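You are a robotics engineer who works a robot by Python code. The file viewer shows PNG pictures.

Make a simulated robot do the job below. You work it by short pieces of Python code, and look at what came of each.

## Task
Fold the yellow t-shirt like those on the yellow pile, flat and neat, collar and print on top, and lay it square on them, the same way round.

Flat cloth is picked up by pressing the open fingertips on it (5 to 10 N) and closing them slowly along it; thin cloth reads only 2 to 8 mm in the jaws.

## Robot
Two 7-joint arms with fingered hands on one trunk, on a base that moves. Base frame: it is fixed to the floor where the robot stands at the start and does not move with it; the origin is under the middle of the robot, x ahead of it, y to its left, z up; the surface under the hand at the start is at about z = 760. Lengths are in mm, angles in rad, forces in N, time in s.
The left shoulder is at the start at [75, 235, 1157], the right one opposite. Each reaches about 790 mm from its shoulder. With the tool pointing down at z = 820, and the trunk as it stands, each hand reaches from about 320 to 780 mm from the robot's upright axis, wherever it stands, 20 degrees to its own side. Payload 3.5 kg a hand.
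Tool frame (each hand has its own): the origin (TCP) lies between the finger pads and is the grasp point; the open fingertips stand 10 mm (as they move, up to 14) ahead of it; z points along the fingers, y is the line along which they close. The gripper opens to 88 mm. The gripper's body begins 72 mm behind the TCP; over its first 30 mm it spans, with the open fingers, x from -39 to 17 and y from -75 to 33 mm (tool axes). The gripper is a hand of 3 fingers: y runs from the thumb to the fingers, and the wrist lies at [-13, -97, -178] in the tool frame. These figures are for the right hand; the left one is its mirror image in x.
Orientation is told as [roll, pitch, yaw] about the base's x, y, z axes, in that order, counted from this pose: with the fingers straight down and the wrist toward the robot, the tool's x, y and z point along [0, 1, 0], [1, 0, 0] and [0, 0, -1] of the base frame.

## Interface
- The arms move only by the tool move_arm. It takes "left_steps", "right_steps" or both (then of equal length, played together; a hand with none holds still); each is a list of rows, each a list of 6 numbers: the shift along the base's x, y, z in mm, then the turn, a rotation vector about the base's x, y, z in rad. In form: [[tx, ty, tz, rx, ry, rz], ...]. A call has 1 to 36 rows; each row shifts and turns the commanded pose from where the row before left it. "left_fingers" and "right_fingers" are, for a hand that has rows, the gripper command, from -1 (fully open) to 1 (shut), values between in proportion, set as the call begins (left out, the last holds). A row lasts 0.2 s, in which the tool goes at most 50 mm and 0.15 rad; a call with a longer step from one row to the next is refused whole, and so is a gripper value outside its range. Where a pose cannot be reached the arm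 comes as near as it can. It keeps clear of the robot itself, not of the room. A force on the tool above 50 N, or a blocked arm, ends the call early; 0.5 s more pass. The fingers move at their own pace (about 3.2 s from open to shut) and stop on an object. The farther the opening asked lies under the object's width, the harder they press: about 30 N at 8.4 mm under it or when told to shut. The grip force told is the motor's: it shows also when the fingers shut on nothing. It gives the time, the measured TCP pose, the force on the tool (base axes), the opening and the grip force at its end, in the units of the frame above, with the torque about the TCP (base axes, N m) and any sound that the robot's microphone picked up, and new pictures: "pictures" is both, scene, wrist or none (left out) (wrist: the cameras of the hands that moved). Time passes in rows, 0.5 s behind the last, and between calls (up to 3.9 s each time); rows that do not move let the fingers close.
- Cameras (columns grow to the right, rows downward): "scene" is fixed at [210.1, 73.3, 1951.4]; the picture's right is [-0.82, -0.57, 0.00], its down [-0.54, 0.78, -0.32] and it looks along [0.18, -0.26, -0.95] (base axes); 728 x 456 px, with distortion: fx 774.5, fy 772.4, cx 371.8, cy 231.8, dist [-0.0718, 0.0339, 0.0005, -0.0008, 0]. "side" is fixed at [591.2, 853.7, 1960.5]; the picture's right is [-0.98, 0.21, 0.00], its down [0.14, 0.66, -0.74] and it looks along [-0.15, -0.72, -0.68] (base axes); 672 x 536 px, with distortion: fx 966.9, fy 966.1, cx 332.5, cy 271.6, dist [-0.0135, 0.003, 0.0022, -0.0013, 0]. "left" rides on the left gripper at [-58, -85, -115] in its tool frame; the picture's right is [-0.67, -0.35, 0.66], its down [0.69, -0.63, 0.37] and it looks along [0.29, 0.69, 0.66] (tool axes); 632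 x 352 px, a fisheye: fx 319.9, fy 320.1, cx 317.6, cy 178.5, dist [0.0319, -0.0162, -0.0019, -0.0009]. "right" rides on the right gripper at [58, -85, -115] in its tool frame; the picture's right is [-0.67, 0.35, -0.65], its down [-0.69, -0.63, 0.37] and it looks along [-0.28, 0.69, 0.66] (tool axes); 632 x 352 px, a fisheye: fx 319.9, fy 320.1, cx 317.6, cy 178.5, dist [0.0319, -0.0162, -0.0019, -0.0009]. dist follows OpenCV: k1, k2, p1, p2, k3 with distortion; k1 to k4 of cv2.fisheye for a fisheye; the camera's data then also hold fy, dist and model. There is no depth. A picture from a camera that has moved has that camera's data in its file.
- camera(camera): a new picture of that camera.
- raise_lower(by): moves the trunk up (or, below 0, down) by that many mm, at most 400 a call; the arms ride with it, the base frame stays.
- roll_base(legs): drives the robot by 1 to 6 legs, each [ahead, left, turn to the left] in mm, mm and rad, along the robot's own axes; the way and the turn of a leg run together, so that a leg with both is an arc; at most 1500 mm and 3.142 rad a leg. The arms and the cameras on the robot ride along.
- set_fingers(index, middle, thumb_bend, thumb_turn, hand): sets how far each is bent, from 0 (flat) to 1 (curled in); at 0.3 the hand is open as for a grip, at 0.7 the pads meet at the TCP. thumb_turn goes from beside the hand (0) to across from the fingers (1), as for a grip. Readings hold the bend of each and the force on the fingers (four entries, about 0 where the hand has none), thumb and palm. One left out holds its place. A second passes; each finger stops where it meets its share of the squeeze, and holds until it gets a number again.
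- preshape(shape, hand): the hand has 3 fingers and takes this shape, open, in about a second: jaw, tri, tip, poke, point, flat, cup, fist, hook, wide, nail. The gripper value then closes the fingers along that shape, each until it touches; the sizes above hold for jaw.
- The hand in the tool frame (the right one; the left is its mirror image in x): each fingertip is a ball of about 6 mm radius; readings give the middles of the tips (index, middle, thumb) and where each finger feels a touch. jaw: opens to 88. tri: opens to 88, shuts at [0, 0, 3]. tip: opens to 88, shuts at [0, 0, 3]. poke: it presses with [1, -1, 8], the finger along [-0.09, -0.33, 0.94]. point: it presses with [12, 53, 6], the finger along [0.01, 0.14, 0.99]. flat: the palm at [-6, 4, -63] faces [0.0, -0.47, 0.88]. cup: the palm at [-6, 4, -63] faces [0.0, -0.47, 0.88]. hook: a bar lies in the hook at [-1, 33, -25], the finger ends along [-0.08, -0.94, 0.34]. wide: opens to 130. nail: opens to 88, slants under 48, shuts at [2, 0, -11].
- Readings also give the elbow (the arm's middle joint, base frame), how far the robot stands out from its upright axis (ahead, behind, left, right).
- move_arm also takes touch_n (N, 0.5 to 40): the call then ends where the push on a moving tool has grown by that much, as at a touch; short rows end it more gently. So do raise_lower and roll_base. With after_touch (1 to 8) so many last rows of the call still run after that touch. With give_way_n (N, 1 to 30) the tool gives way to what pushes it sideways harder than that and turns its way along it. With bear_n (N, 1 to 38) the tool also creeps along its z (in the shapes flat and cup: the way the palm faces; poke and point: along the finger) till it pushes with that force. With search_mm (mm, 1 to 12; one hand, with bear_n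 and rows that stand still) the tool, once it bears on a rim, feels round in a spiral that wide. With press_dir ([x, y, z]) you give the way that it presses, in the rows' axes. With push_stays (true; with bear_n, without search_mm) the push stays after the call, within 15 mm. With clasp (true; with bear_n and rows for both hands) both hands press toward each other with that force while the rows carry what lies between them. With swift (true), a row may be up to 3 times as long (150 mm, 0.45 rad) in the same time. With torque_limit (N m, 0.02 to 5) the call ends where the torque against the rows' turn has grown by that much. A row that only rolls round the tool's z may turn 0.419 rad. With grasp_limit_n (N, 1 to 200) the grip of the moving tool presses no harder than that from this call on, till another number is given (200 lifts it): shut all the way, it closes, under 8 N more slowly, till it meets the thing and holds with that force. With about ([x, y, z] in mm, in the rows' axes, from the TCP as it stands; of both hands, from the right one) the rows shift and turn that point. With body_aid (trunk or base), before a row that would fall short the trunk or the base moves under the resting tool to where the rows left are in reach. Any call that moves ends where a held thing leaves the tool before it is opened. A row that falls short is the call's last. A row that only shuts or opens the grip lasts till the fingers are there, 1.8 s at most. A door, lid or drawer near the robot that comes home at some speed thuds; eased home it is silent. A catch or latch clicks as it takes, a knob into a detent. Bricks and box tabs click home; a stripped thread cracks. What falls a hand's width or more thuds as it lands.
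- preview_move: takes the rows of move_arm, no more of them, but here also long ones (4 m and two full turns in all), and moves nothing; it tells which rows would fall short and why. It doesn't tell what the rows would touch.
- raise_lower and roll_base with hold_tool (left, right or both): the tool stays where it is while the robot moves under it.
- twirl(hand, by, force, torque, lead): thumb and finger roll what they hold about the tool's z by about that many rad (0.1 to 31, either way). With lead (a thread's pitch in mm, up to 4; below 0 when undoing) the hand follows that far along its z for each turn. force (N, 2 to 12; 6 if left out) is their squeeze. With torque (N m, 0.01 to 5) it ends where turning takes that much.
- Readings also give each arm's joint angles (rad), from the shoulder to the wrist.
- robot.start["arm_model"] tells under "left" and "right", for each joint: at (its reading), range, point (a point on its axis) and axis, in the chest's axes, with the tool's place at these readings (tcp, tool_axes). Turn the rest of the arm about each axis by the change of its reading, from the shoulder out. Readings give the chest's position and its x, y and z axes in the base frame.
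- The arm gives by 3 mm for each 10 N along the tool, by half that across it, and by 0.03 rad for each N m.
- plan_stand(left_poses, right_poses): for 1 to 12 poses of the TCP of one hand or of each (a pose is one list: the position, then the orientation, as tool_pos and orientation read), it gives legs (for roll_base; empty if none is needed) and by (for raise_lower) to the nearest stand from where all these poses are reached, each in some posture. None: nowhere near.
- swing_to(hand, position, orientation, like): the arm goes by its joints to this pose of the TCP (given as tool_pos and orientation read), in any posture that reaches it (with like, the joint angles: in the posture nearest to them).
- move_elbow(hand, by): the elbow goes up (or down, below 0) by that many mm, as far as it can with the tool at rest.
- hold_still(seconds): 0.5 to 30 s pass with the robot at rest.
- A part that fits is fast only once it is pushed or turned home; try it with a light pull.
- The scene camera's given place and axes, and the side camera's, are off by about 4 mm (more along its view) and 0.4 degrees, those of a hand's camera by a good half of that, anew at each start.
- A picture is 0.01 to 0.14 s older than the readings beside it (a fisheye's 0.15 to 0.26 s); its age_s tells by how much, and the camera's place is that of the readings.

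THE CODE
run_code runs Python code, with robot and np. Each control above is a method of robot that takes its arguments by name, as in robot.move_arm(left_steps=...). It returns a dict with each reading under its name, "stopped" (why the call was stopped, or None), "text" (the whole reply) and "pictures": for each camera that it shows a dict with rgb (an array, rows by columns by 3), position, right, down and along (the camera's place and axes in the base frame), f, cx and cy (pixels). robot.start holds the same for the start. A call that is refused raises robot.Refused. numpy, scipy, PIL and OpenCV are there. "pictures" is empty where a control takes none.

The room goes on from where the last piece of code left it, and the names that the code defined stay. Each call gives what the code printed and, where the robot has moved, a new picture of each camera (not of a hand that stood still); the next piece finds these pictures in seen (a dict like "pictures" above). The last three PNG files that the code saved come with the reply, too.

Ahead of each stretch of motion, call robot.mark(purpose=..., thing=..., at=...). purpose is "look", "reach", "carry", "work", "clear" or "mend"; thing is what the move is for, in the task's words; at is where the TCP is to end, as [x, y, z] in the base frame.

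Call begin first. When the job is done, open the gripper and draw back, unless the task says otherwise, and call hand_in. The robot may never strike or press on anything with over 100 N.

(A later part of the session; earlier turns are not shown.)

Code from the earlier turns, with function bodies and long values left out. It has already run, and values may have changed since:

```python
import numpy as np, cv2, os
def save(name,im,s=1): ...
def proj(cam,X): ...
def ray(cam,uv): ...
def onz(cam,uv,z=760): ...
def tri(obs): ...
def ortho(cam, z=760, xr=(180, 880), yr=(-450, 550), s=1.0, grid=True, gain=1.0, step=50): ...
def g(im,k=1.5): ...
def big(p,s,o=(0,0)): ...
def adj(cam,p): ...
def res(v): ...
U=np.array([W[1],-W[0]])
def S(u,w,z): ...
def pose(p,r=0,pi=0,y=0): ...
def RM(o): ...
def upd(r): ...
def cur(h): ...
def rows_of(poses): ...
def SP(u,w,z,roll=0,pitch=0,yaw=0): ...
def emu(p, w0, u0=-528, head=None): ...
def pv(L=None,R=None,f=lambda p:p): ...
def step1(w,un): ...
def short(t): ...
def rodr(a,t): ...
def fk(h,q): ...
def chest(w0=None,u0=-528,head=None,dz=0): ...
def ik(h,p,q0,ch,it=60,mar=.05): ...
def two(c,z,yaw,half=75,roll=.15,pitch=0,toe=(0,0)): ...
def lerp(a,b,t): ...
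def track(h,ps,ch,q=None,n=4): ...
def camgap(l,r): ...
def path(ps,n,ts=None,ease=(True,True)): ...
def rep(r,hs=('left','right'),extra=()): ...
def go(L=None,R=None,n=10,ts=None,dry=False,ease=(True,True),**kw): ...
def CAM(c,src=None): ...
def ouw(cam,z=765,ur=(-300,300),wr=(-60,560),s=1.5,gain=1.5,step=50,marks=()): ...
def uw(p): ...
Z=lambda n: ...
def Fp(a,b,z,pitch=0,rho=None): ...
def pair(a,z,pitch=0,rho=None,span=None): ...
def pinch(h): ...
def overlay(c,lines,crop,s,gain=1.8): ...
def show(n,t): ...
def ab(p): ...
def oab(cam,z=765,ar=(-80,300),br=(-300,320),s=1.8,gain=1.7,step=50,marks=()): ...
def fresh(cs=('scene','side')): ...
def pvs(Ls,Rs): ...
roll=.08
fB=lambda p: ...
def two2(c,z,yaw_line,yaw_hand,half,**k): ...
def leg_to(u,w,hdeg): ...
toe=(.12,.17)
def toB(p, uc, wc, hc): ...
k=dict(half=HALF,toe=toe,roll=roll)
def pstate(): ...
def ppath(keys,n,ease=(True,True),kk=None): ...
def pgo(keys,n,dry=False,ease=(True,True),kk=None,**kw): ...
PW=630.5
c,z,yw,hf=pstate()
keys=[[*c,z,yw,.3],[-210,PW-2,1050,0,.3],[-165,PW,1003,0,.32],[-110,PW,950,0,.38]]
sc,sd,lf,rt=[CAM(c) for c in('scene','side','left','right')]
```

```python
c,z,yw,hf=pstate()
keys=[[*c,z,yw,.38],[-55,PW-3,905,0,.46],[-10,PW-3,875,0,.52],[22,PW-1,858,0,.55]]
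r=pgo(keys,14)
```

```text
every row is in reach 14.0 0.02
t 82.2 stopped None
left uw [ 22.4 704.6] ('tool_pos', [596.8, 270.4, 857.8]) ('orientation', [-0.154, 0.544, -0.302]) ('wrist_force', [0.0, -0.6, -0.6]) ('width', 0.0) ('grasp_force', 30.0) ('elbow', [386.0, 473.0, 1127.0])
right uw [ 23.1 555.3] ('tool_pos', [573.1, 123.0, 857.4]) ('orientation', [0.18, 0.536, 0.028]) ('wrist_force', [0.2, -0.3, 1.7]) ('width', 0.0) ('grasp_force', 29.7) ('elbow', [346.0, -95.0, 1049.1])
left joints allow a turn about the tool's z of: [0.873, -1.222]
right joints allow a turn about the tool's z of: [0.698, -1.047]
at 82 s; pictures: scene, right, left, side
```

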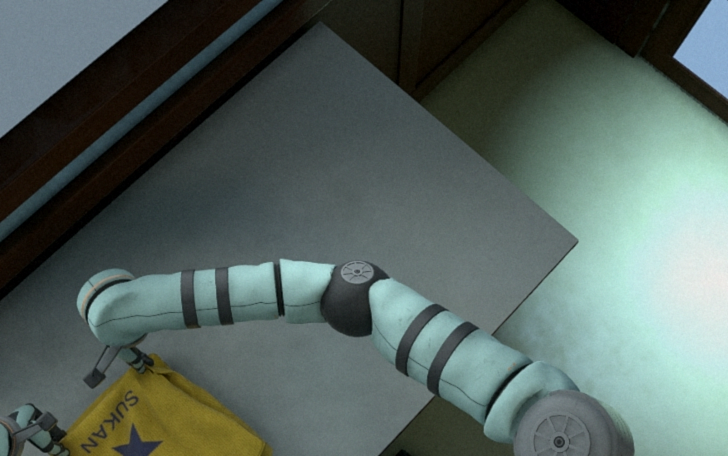

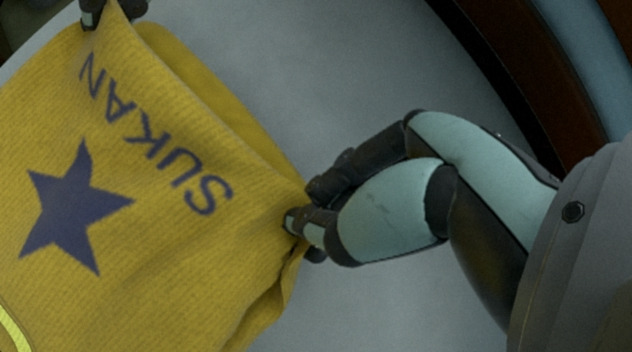

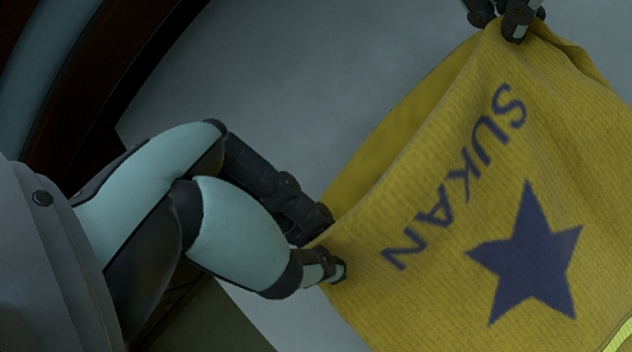

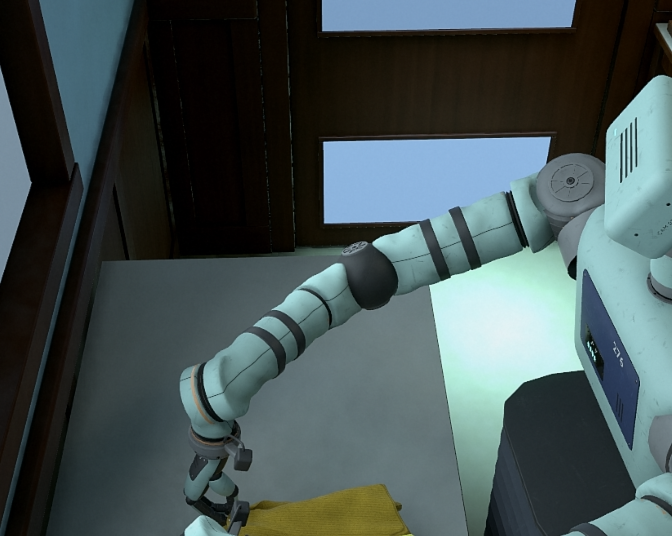

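```python
P12=dict(seen)
sc,sd,lf,rt=[CAM(c) for c in('scene','side','left','right')]
PILE=np.array([(44,720),(47,630),(42,538),(-172,533),(-186,556),(-199,572),(-187,628),(-199,686),(-172,725)],float)
def ouwp(cam,z,ur=(-250,90),wr=(470,790),s=2.0,gain=1.6):
    im=ouw(cam,z,ur,wr,s,gain=gain,step=20)
    pts=np.c_[(wr[1]-PILE[:,1])*s,(ur[1]-PILE[:,0])*s].astype(np.int32);cv2.polylines(im,[pts],True,(255,0,0),1);return im
save('a.png',np.vstack([np.hstack([ouwp(rt,852),ouwp(lf,852)]),np.hstack([ouwp(sc,852),ouwp(sd,852)])]))
save('b.png',g(seen['side']['rgb'][440:536,170:430],2.0),5)
save('c.png',g(seen['scene']['rgb'][330:456,0:300],2.0),5)
```

```text
at 82 s; pictures: a.png, b.png, c.png
```

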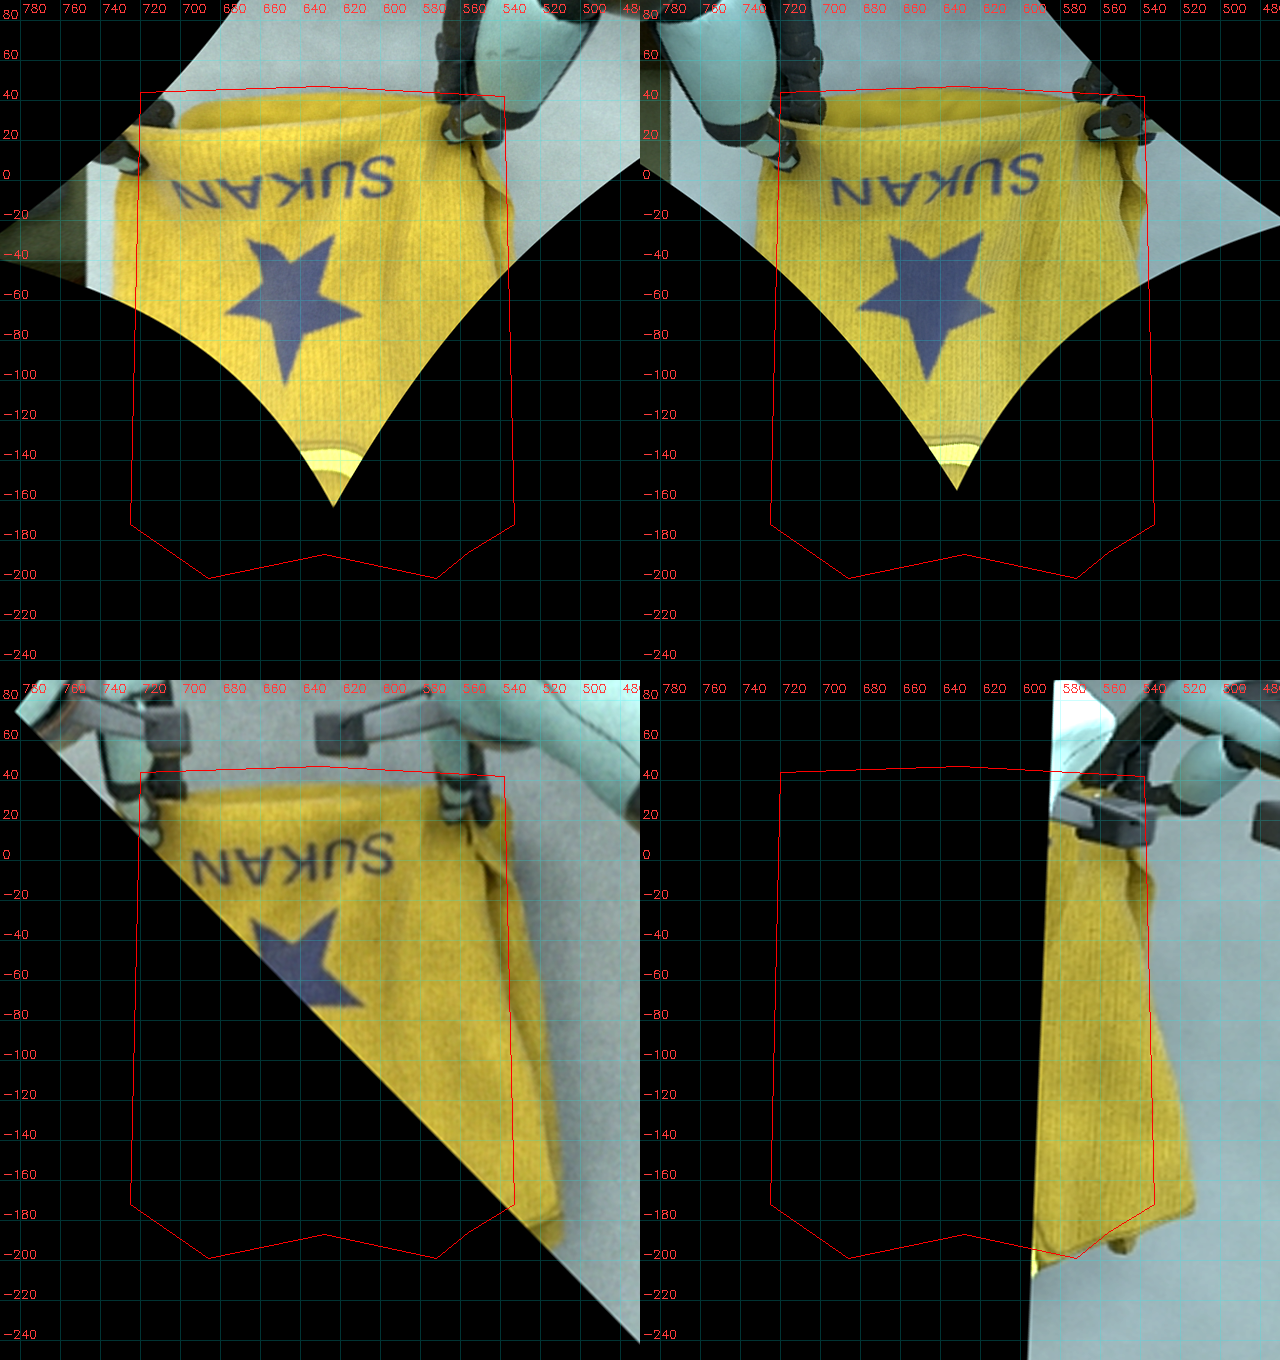

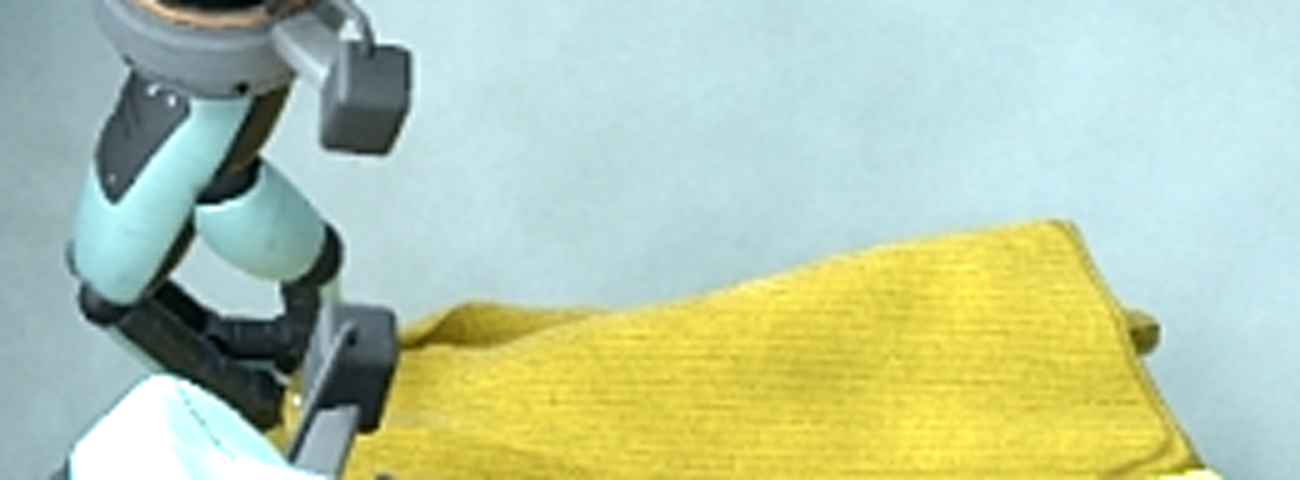

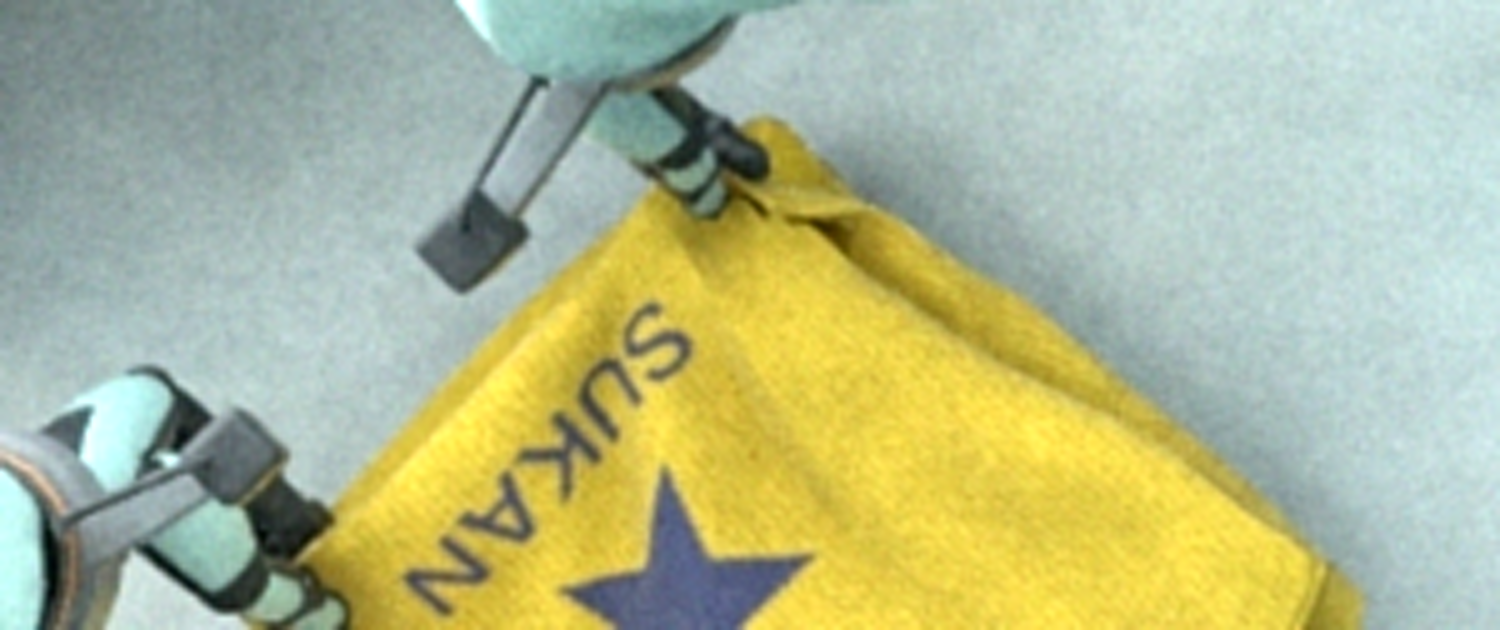

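```python
c,z,yw,hf=pstate()
l0,r0=two((31,PW+1),853,0,pitch=.55,**k)
l0[:2]+=3*U;r0[:2]-=2*U   # the left pinch sits a little behind the right one
go([l0],[r0],n=4,dry=True)
r=go([l0],[r0],n=4)
```

```text
{'left_steps': (np.float64(3.7), np.float64(0.001)), 'right_steps': (np.float64(2.2), np.float64(0.002))}
every row is in reach
left fingertips at the last pose, as now bent (base frame): [[604.0, 266.0, 853.0], [610.0, 279.0, 847.0], [596.0, 279.0, 857.0]]
right fingertips at the last pose, as now bent (base frame): [[587.0, 130.0, 844.0], [574.0, 115.0, 858.0], [580.0, 131.0, 854.0]]
t 83.4 stopped None
left uw [ 34.4 706.6] ('tool_pos', [608.9, 270.4, 853.3]) ('orientation', [-0.155, 0.544, -0.302]) ('wrist_force', [0.1, -1.2, 0.2]) ('width', 0.0) ('grasp_force', 29.9) ('fingertips', [[-5.3, -2.5, 2.3], [9.6, 2.2, 4.5], [5.4, -13.6, 3.3]])
right uw [ 29.  556.7] ('tool_pos', [579.1, 123.4, 853.0]) ('orientation', [0.18, 0.539, 0.038]) ('wrist_force', [0.9, 0.5, 1.3]) ('width', 0.0) ('grasp_force', 29.7) ('fingertips', [[4.4, 12.0, 5.5], [-7.9, -6.9, -3.1], [7.2, 1.1, -0.3]])
left joints allow a turn about the tool's z of: [0.698, -1.047]
right joints allow a turn about the tool's z of: [0.698, -0.873]
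at 83 s; pictures: scene, right, left, side
```

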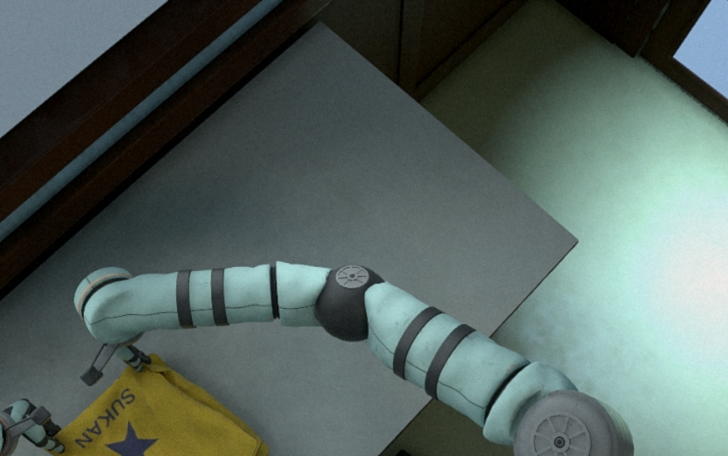

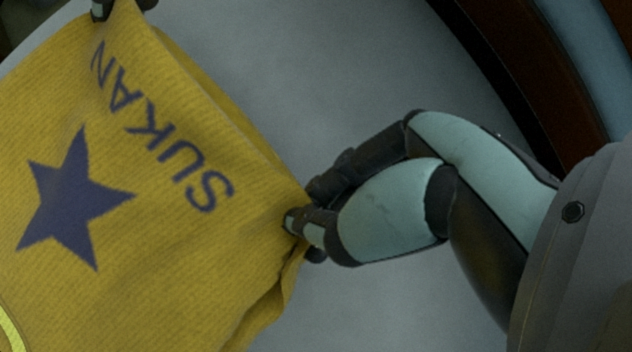

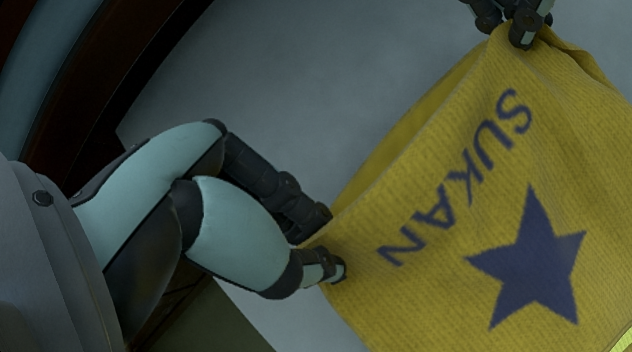

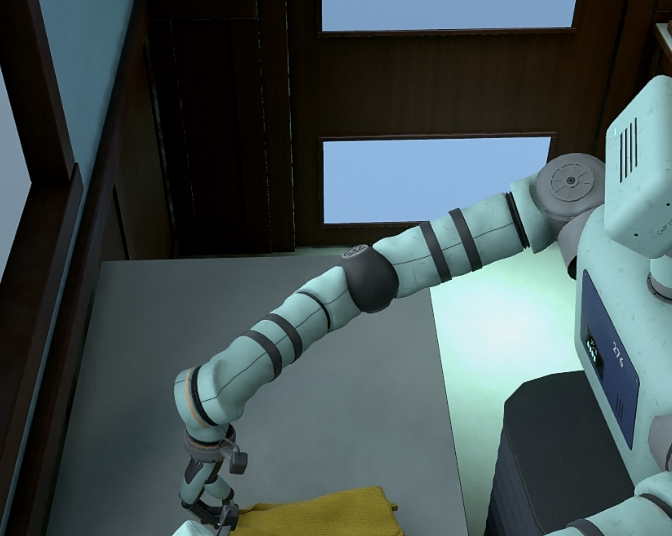

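```python
tg=two((52,PW+1),900,0,pitch=.48,half=80,toe=toe,roll=roll)
robot.mark(purpose='clear',thing='folded yellow t-shirt on the pile',at=tg[0][:3].tolist())
Ls=Z(7)+rows_of(path([cur('left'),tg[0]],6));Rs=Z(7)+rows_of(path([cur('right'),tg[1]],6))
t=robot.preview_move(left_steps=Ls,right_steps=Rs)['text'];print(short(t))
if 'every row' in t:
    r=robot.move_arm(left_steps=Ls,right_steps=Rs,left_fingers=.3,right_fingers=.3);rep(r,extra=('fingertips',))
```

```text
every row is in reach
t 87.4 stopped None
left uw [ 51.9 711.4] ('tool_pos', [627.0, 272.3, 899.6]) ('orientation', [-0.141, 0.484, -0.302]) ('wrist_force', [1.6, 1.2, -1.5]) ('width', 32.0) ('grasp_force', 0.0) ('fingertips', [[-4.7, 21.8, 1.9], [8.9, 21.1, 3.0], [0.6, -21.9, 2.1]])
right uw [ 52.3 551.5] ('tool_pos', [601.3, 114.5, 900.2]) ('orientation', [0.171, 0.483, 0.028]) ('wrist_force', [2.3, -1.2, 0.8]) ('width', 29.9) ('grasp_force', 0.1) ('fingertips', [[4.9, 22.0, 4.2], [-10.4, 22.7, 3.3], [-0.3, -21.7, 2.6]])
left joints allow a turn about the tool's z of: [0.698, -1.047]
right joints allow a turn about the tool's z of: [0.698, -0.873]
at 87 s; pictures: scene, right, left, side
```

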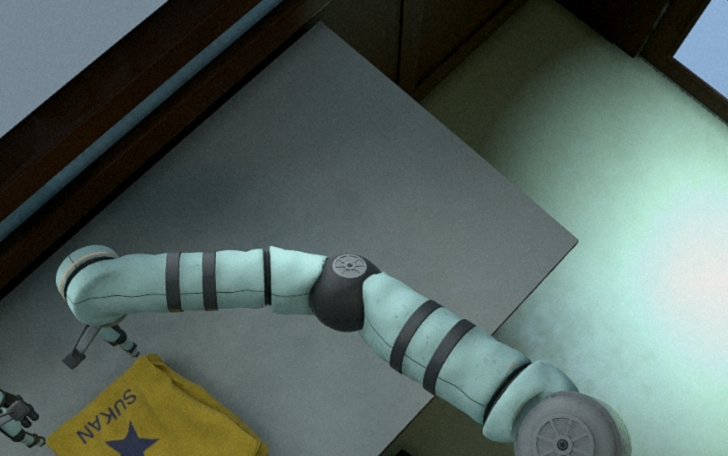

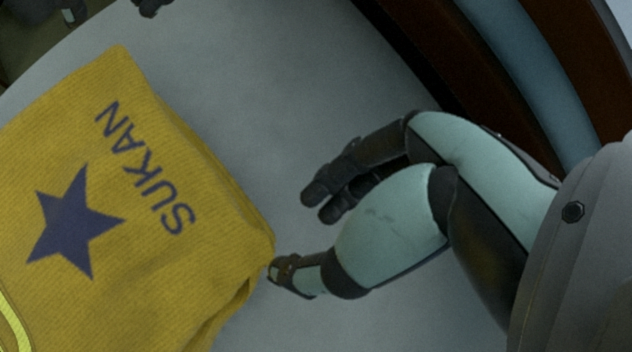

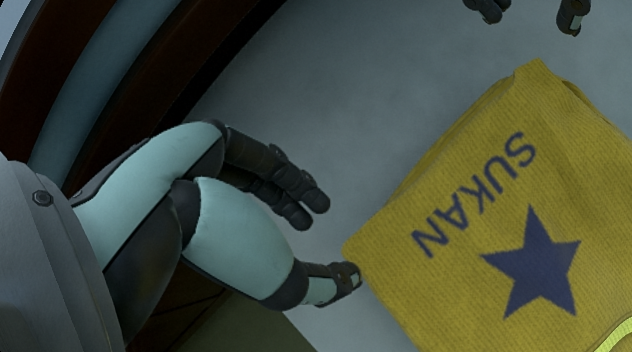

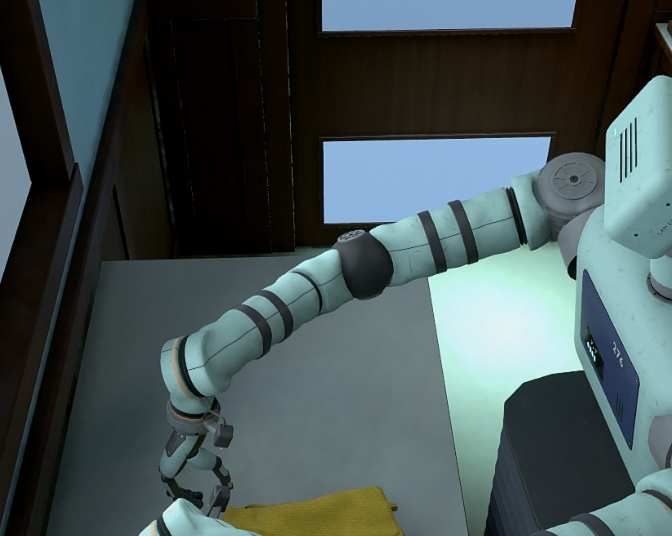

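```python
def camat(h,p):
    c0=seen[h];p0=cur(h);dR=RM(p[3:])*RM(p0[3:]).inv();c=dict(c0)
    c['position']=p[:3]+dR.apply(np.array(c0['position'])-p0[:3])
    for kk in('right','down','along'): c[kk]=dR.apply(c0[kk])
    return c
box=np.array([S(u,w,z) for z in(855,) for u,w in((50,735),(50,535),(-190,505),(-210,630),(-190,740))]+[S(-190,530,760),S(-190,730,760)])
vR=SP(-170,440,930,0,.15,.15);vL=SP(-150,800,970,0,.2,-.1)
ims=[]
for h,p in(('right',vR),('left',vL)):
    im=seen[h]['rgb'].copy();px=proj(camat(h,p),box);print(px.round())
    cv2.polylines(im,[px[:5].astype(np.int32)],True,(255,0,0),2);ims.append(im)
save('a.png',np.hstack(ims))
mL=lerp(cur('left'),vL,.4)+[0,0,25,0,0,0];mR=lerp(cur('right'),vR,.4)+[0,0,25,0,0,0]
go([mL,vL],[mR,vR],n=10,dry=True)
```

```text
[[227. -80.]
 [328.  40.]
 [158. 192.]
 [ 37.  61.]
 [ 22. -37.]
 [125. 195.]
 [ 29.  38.]]
[[323.  73.]
 [429. -51.]
 [639.  15.]
 [606. 130.]
 [500. 227.]
 [614.  84.]
 [511. 229.]]
{'left_steps': (np.float64(29.8), np.float64(0.04)), 'right_steps': (np.float64(31.8), np.float64(0.046))}
every row is in reach
left fingertips at the last pose, as now bent (base frame): [[460.0, 382.0, 963.0], [463.0, 396.0, 963.0], [420.0, 398.0, 972.0]]
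right fingertips at the last pose, as now bent (base frame): [[384.0, 46.0, 923.0], [384.0, 31.0, 924.0], [341.0, 42.0, 930.0]]
at 87 s; pictures: scene, side, a.png
```

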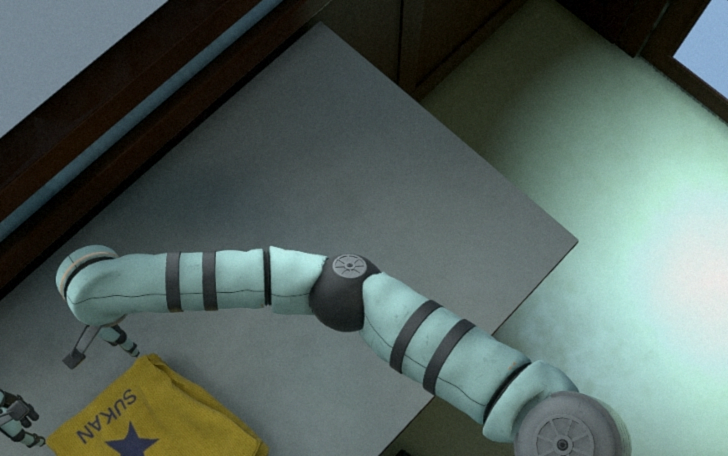

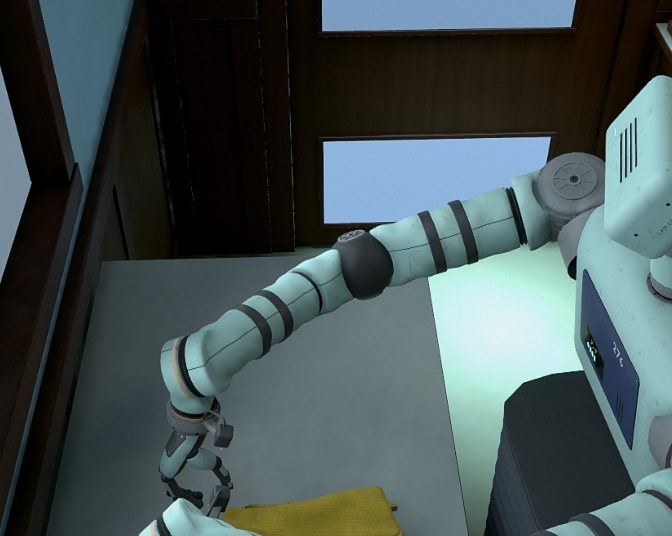

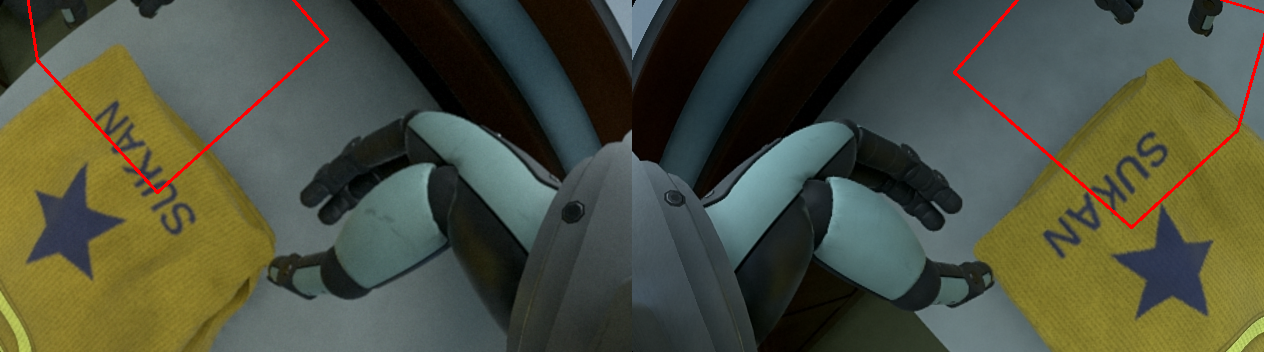

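```python
vR=SP(-175,450,950,0.1,0.0,.4);vL=SP(-150,760,990,-.05,.05,-.15)
for h,p in(('right',vR),('left',vL)): print(proj(camat(h,p),box).round().tolist())
mL=lerp(cur('left'),vL,.4)+[0,0,25,0,0,0];mR=lerp(cur('right'),vR,.4)+[0,0,25,0,0,0]
Ls=rows_of(path([cur('left'),mL,vL],11));Rs=rows_of(path([cur('right'),mR,vR],11))
t=robot.preview_move(left_steps=Ls,right_steps=Rs)['text'];print(short(t))
if 'every row' in t:
    robot.mark(purpose='clear',thing='folded yellow t-shirt on the pile',at=vL[:3].tolist())
    r=robot.move_arm(left_steps=Ls,right_steps=Rs);rep(r,extra=('elbow',))
```

```text
[[261.0, 3.0], [341.0, 116.0], [176.0, 218.0], [90.0, 89.0], [85.0, 4.0], [142.0, 228.0], [79.0, 75.0]]
[[324.0, 138.0], [427.0, 17.0], [625.0, 73.0], [583.0, 195.0], [475.0, 289.0], [605.0, 143.0], [497.0, 288.0]]
right hand would fall short: row 11 (row 11: joint 4 at its end (1 is at the shoulder); short by 7.0 mm and 0.017 rad; the last pose is in reach with
at 87 s; pictures: scene, side
```

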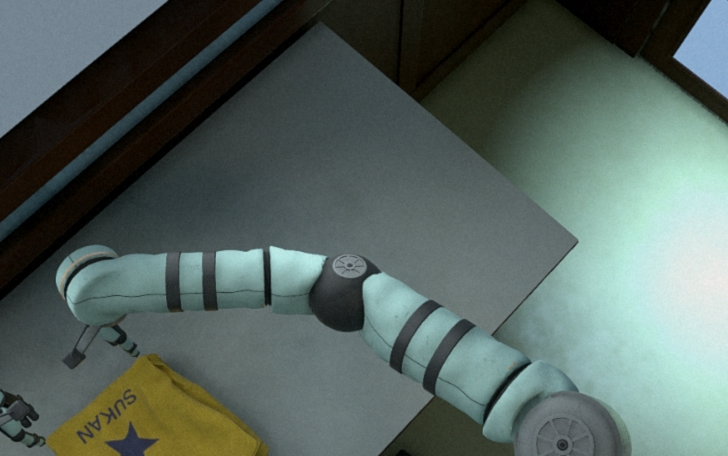

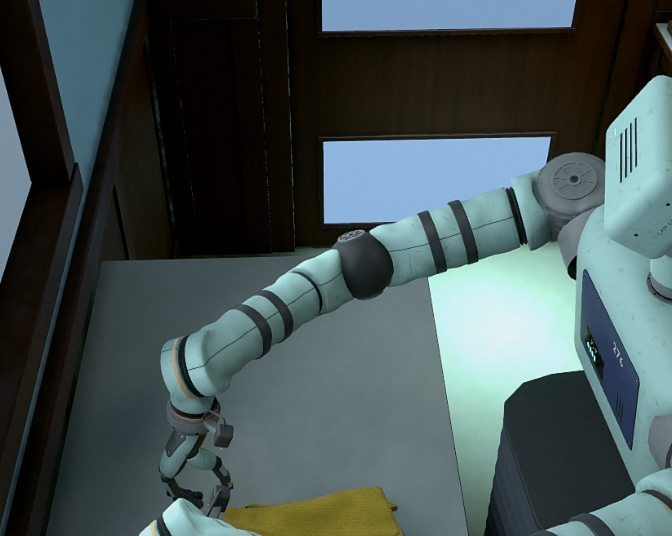

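```python
vR=SP(-165,455,915,0.15,0.0,.5)
print(proj(camat('right',vR),box).round().tolist())
mR=lerp(cur('right'),vR,.4)+[0,0,25,0,0,0]
Ls=rows_of(path([cur('left'),mL,vL],11));Rs=rows_of(path([cur('right'),mR,vR],11))
t=robot.preview_move(left_steps=Ls,right_steps=Rs)['text'];print(short(t))
if 'every row' in t:
    robot.mark(purpose='clear',thing='folded yellow t-shirt on the pile',at=vL[:3].tolist())
    r=robot.move_arm(left_steps=Ls,right_steps=Rs);rep(r,extra=('elbow',))
```

```text
[[292.0, 4.0], [375.0, 120.0], [187.0, 210.0], [105.0, 68.0], [109.0, -11.0], [153.0, 227.0], [99.0, 65.0]]
every row is in reach
t 90.0 stopped None
left uw [-151.   760.5] ('tool_pos', [434.8, 353.9, 990.1]) ('orientation', [-0.045, 0.044, -0.316]) ('wrist_force', [0.6, -1.6, 0.5]) ('width', 32.0) ('grasp_force', 0.1) ('elbow', [232.0, 656.0, 1228.0])
right uw [-165.5  455. ] ('tool_pos', [370.6, 54.8, 915.1]) ('orientation', [0.155, -0.005, 0.335]) ('wrist_force', [2.4, -0.4, 1.9]) ('width', 29.9) ('grasp_force', 0.2) ('elbow', [228.0, -282.0, 1003.9])
left joints allow a turn about the tool's z of: [1.92, -1.047]
right joints allow a turn about the tool's z of: [0.698, -5.411]
at 90 s; pictures: scene, right, left, side
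```

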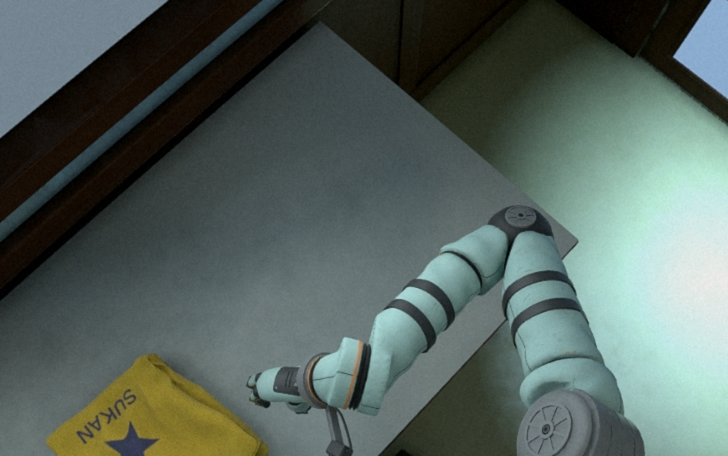

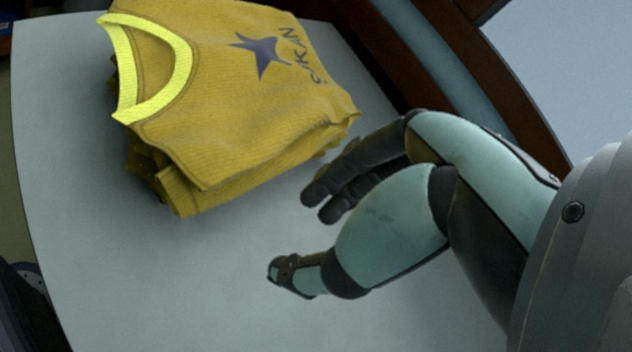

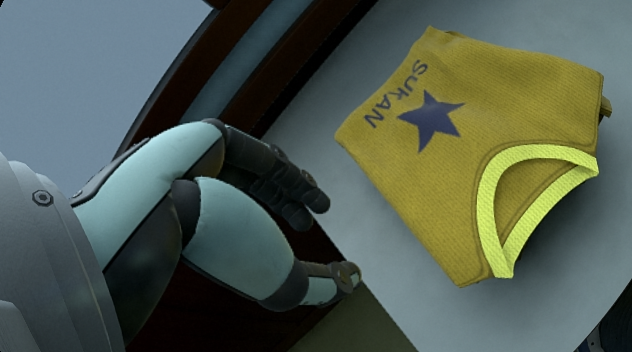

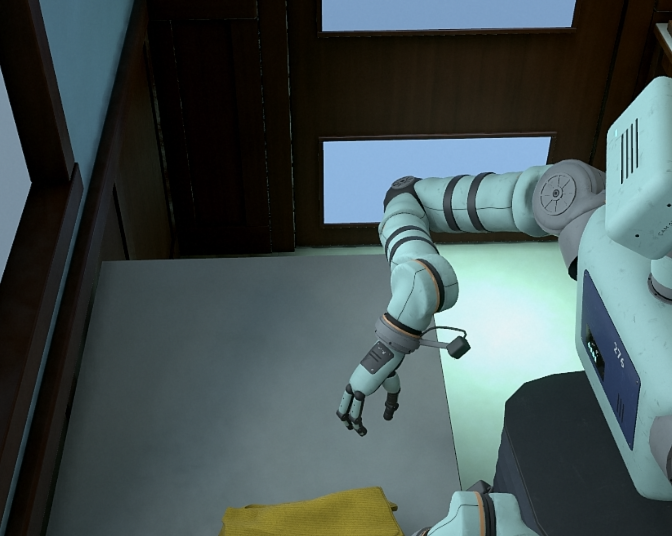

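```python
P14=dict(seen)
sc,sd,lf,rt=[CAM(c) for c in('scene','side','left','right')]
save('a.png',np.vstack([np.hstack([ouwp(rt,855),ouwp(lf,855)]),np.hstack([ouwp(sc,855),ouwp(sd,855)])]))
save('b.png',g(seen['right']['rgb'][0:240,80:380],2.0),4.5)
save('c.png',g(seen['left']['rgb'][10:310,320:632],1.9),4)
```

```text
at 90 s; pictures: a.png, b.png, c.png
```

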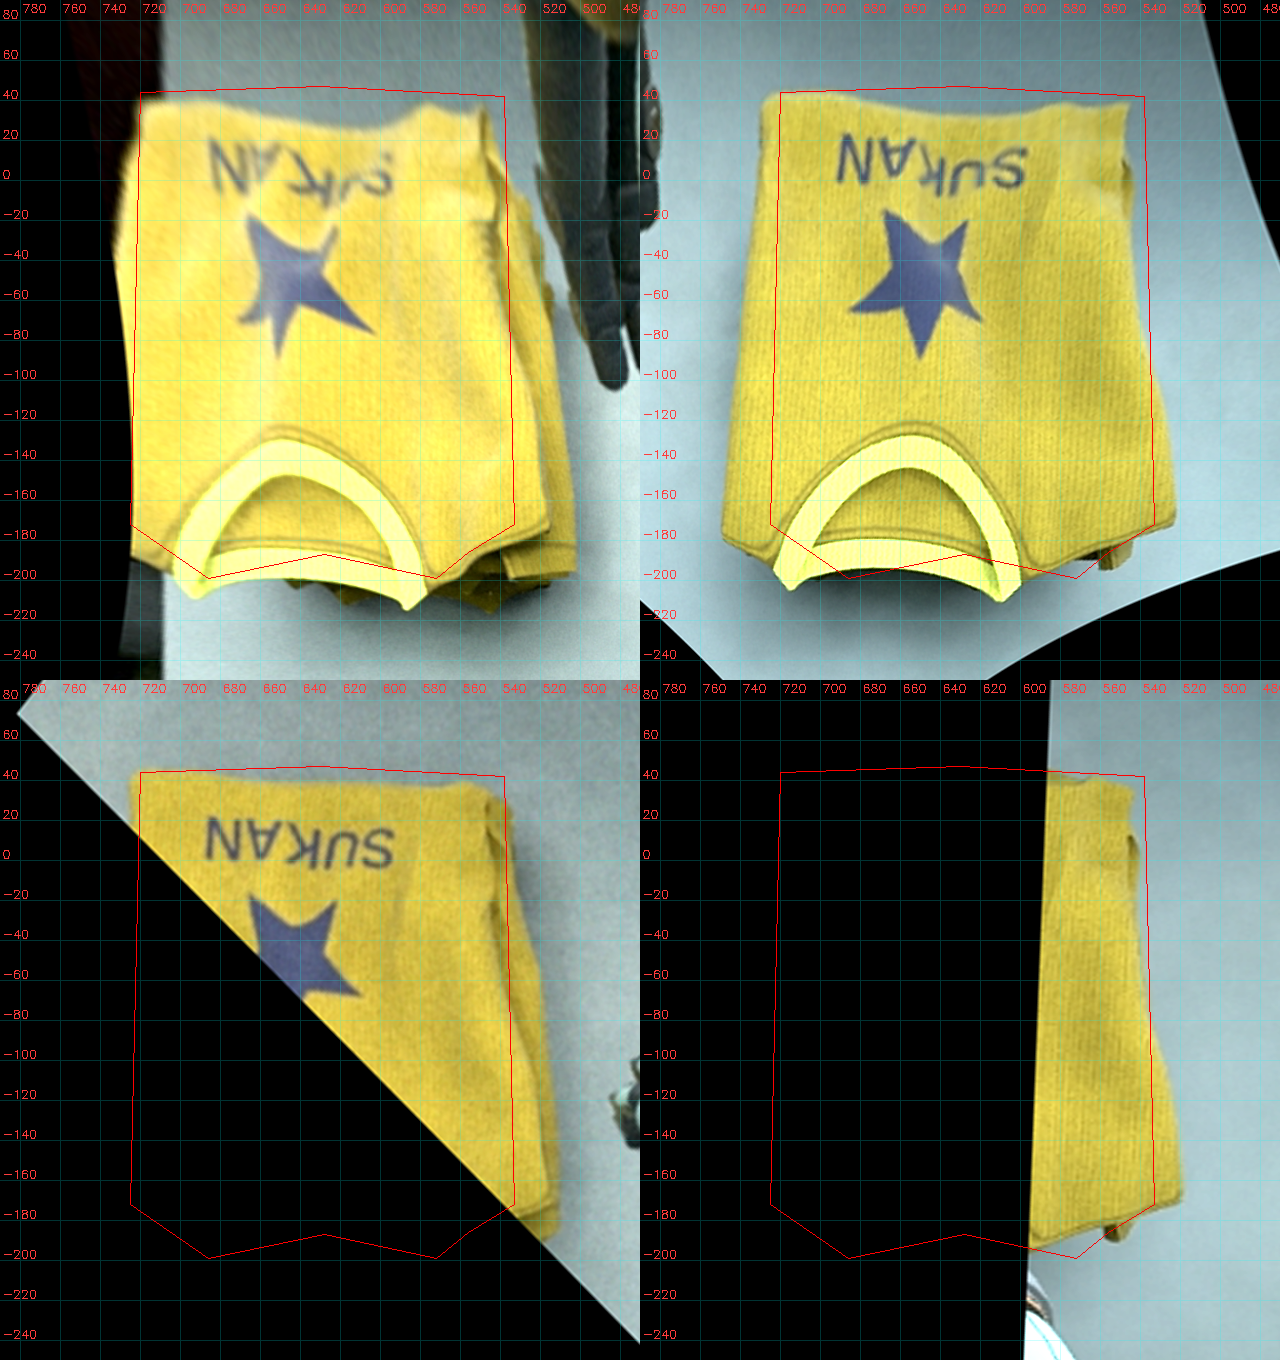

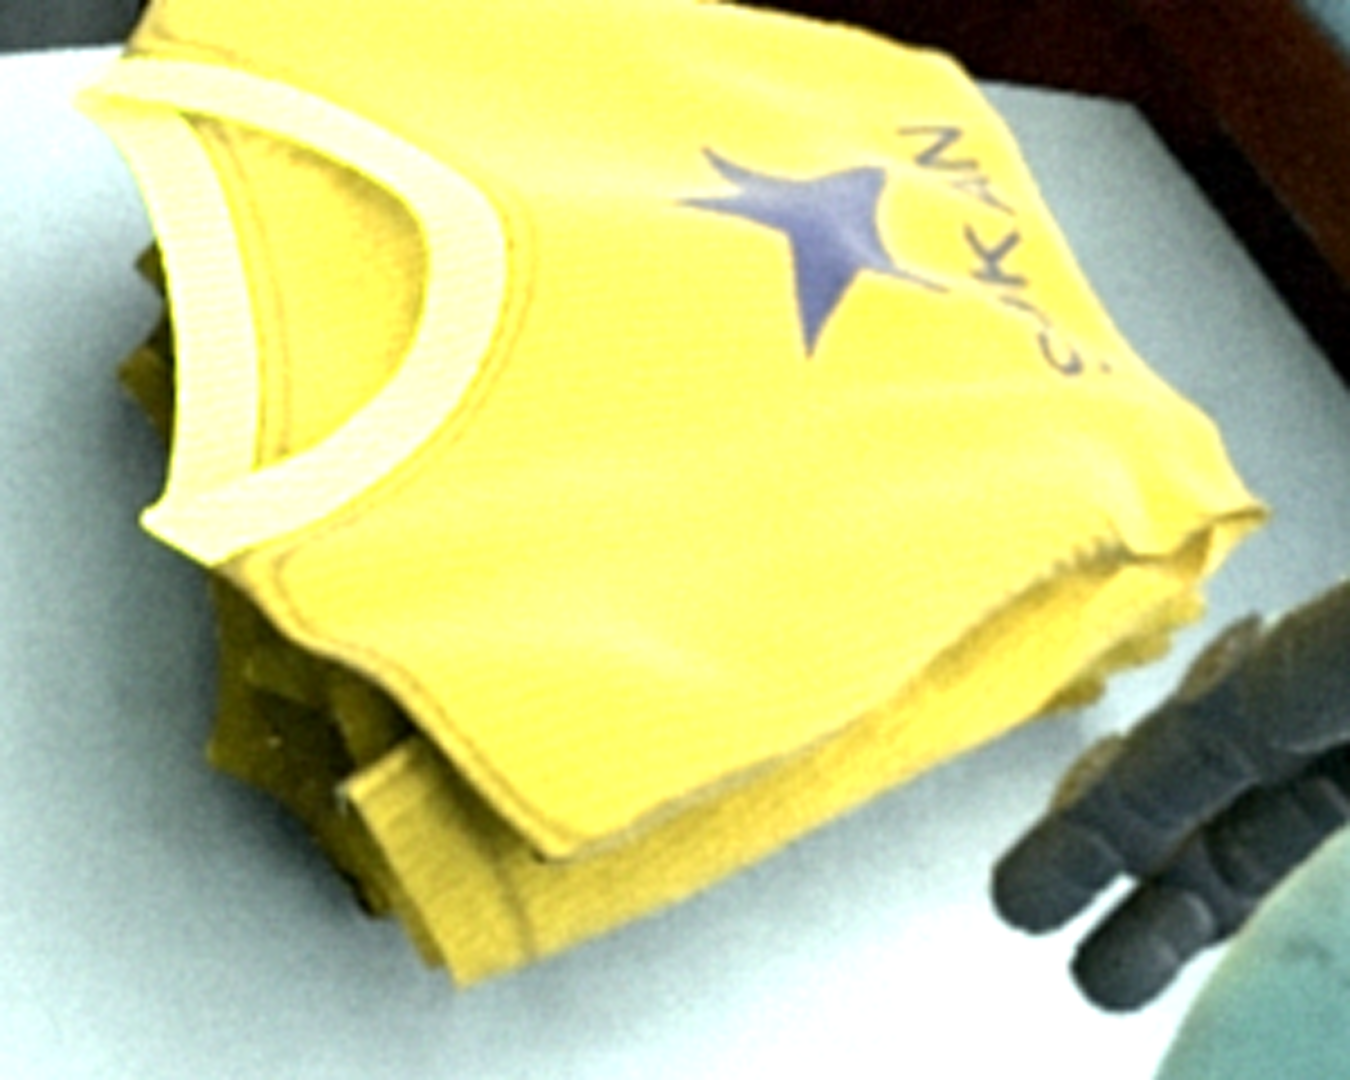

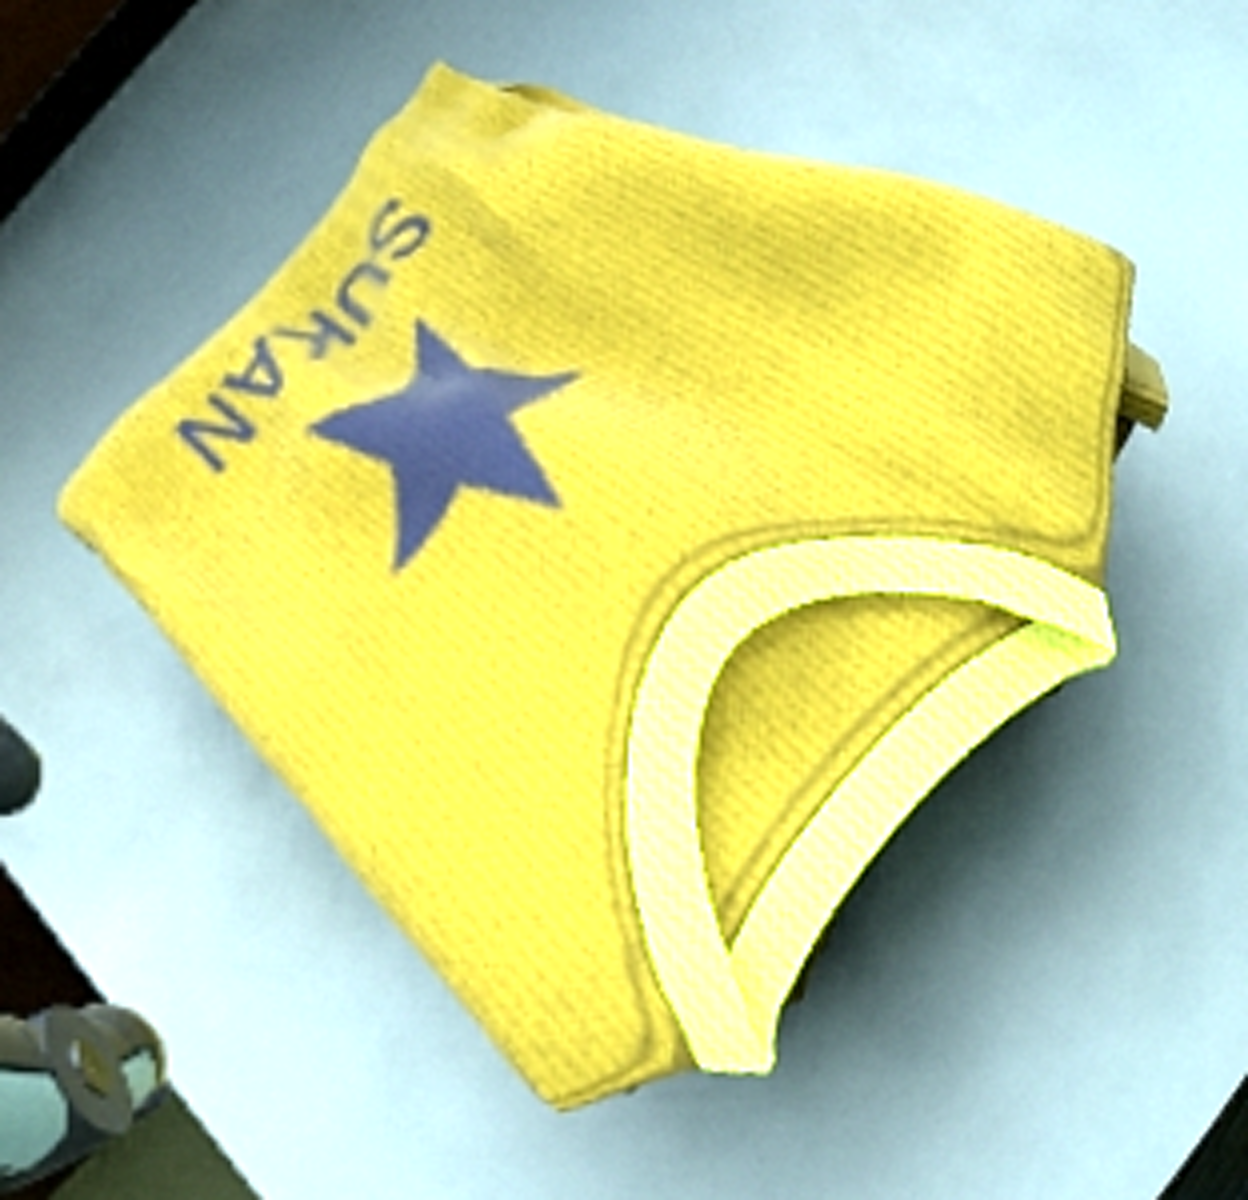

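```python
R_=lambda p:(rt,big(p,4.5,(80,0)));L_=lambda p:(lf,big(p,4,(320,10)))
def SCo(px,py,z=855): # pixel of the 2 px/mm ortho (scene) -> raw
    return (sc,proj(sc,S(90-py/2,790-px/2,z))[0])
def SDo(px,py,z=855): return (sd,proj(sd,S(90-py/2,790-px/2,z))[0])
pts={'collar R tip':[R_((141,518)),L_((1117,657))],'collar L tip':[R_((75,97)),L_((772,1073))],
'neck R':[R_((214,567)),L_((1104,590))],'shoulder R':[R_((548,856)),L_((1133,258)),SDo(1183-640,1203-680)],
'hem flap corner':[R_((342,792)),L_((1165,415)),SDo(1113-640,1240-680)],'hem R':[R_((460,990)),SCo(559,1236-680)],
'star tip':[R_((678,203)),L_((560,507))],'star R':[R_((808,360)),L_((582,372)),SCo(362,996-680)],'star L':[R_((704,148)),L_((396,572))],
'star lowL':[R_((884,168)),L_((308,429)),SCo(249,893-680)],'star lowR':[R_((950,290)),L_((420,318)),SCo(338,900-680)],
'crease R':[R_((1268,515)),L_((440,62))],'crease L':[R_((955,58)),L_((58,505)),SCo(132,775-680)],'collar front':[R_((503,245)),L_((668,615))]}
for n,o in pts.items():
    t=tri(o);print(n,uw(t[0]).round(),t[0][2].round(),t[1])
for z in(840,850,860): print('shoulder L',z,uw(onz(lf,big((555,1110),4,(320,10)),z)[0]).round())
save('b.png',g(seen['right']['rgb'][0:240,80:380],1.25),4.5)
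```

```text
collar R tip [-210.  602.] 836.0 [0.3, 0.3]
collar L tip [-204.  715.] 838.0 [0.2, 0.2]
neck R [-200.  590.] 835.0 [0.4, 0.4]
shoulder R [-171.  518.] 851.0 [0.9, 1.7, 1.5]
hem flap corner [-192.  543.] 837.0 [1.1, 1.1, 1.3]
hem R [-183.  512.] 820.0 [0.6, 0.6]
star tip [-88. 650.] 855.0 [1.3, 1.3]
star R [-64. 613.] 843.0 [0.6, 1.6, 2.0]
star L [-58. 684.] 844.0 [0.1, 0.1]
star lowL [-16. 667.] 854.0 [0.8, 1.4, 1.3]
star lowR [-19. 624.] 852.0 [1.5, 1.4, 2.4]
crease R [ 35. 547.] 856.0 [0.7, 0.7]
crease L [ 45. 726.] 851.0 [1.9, 1.5, 1.3]
collar front [-122.  654.] 841.0 [0.5, 0.5]
shoulder L 840 [-175.  751.]
shoulder L 850 [-178.  750.]
shoulder L 860 [-180.  749.]
at 90 s; pictures: b.png
```

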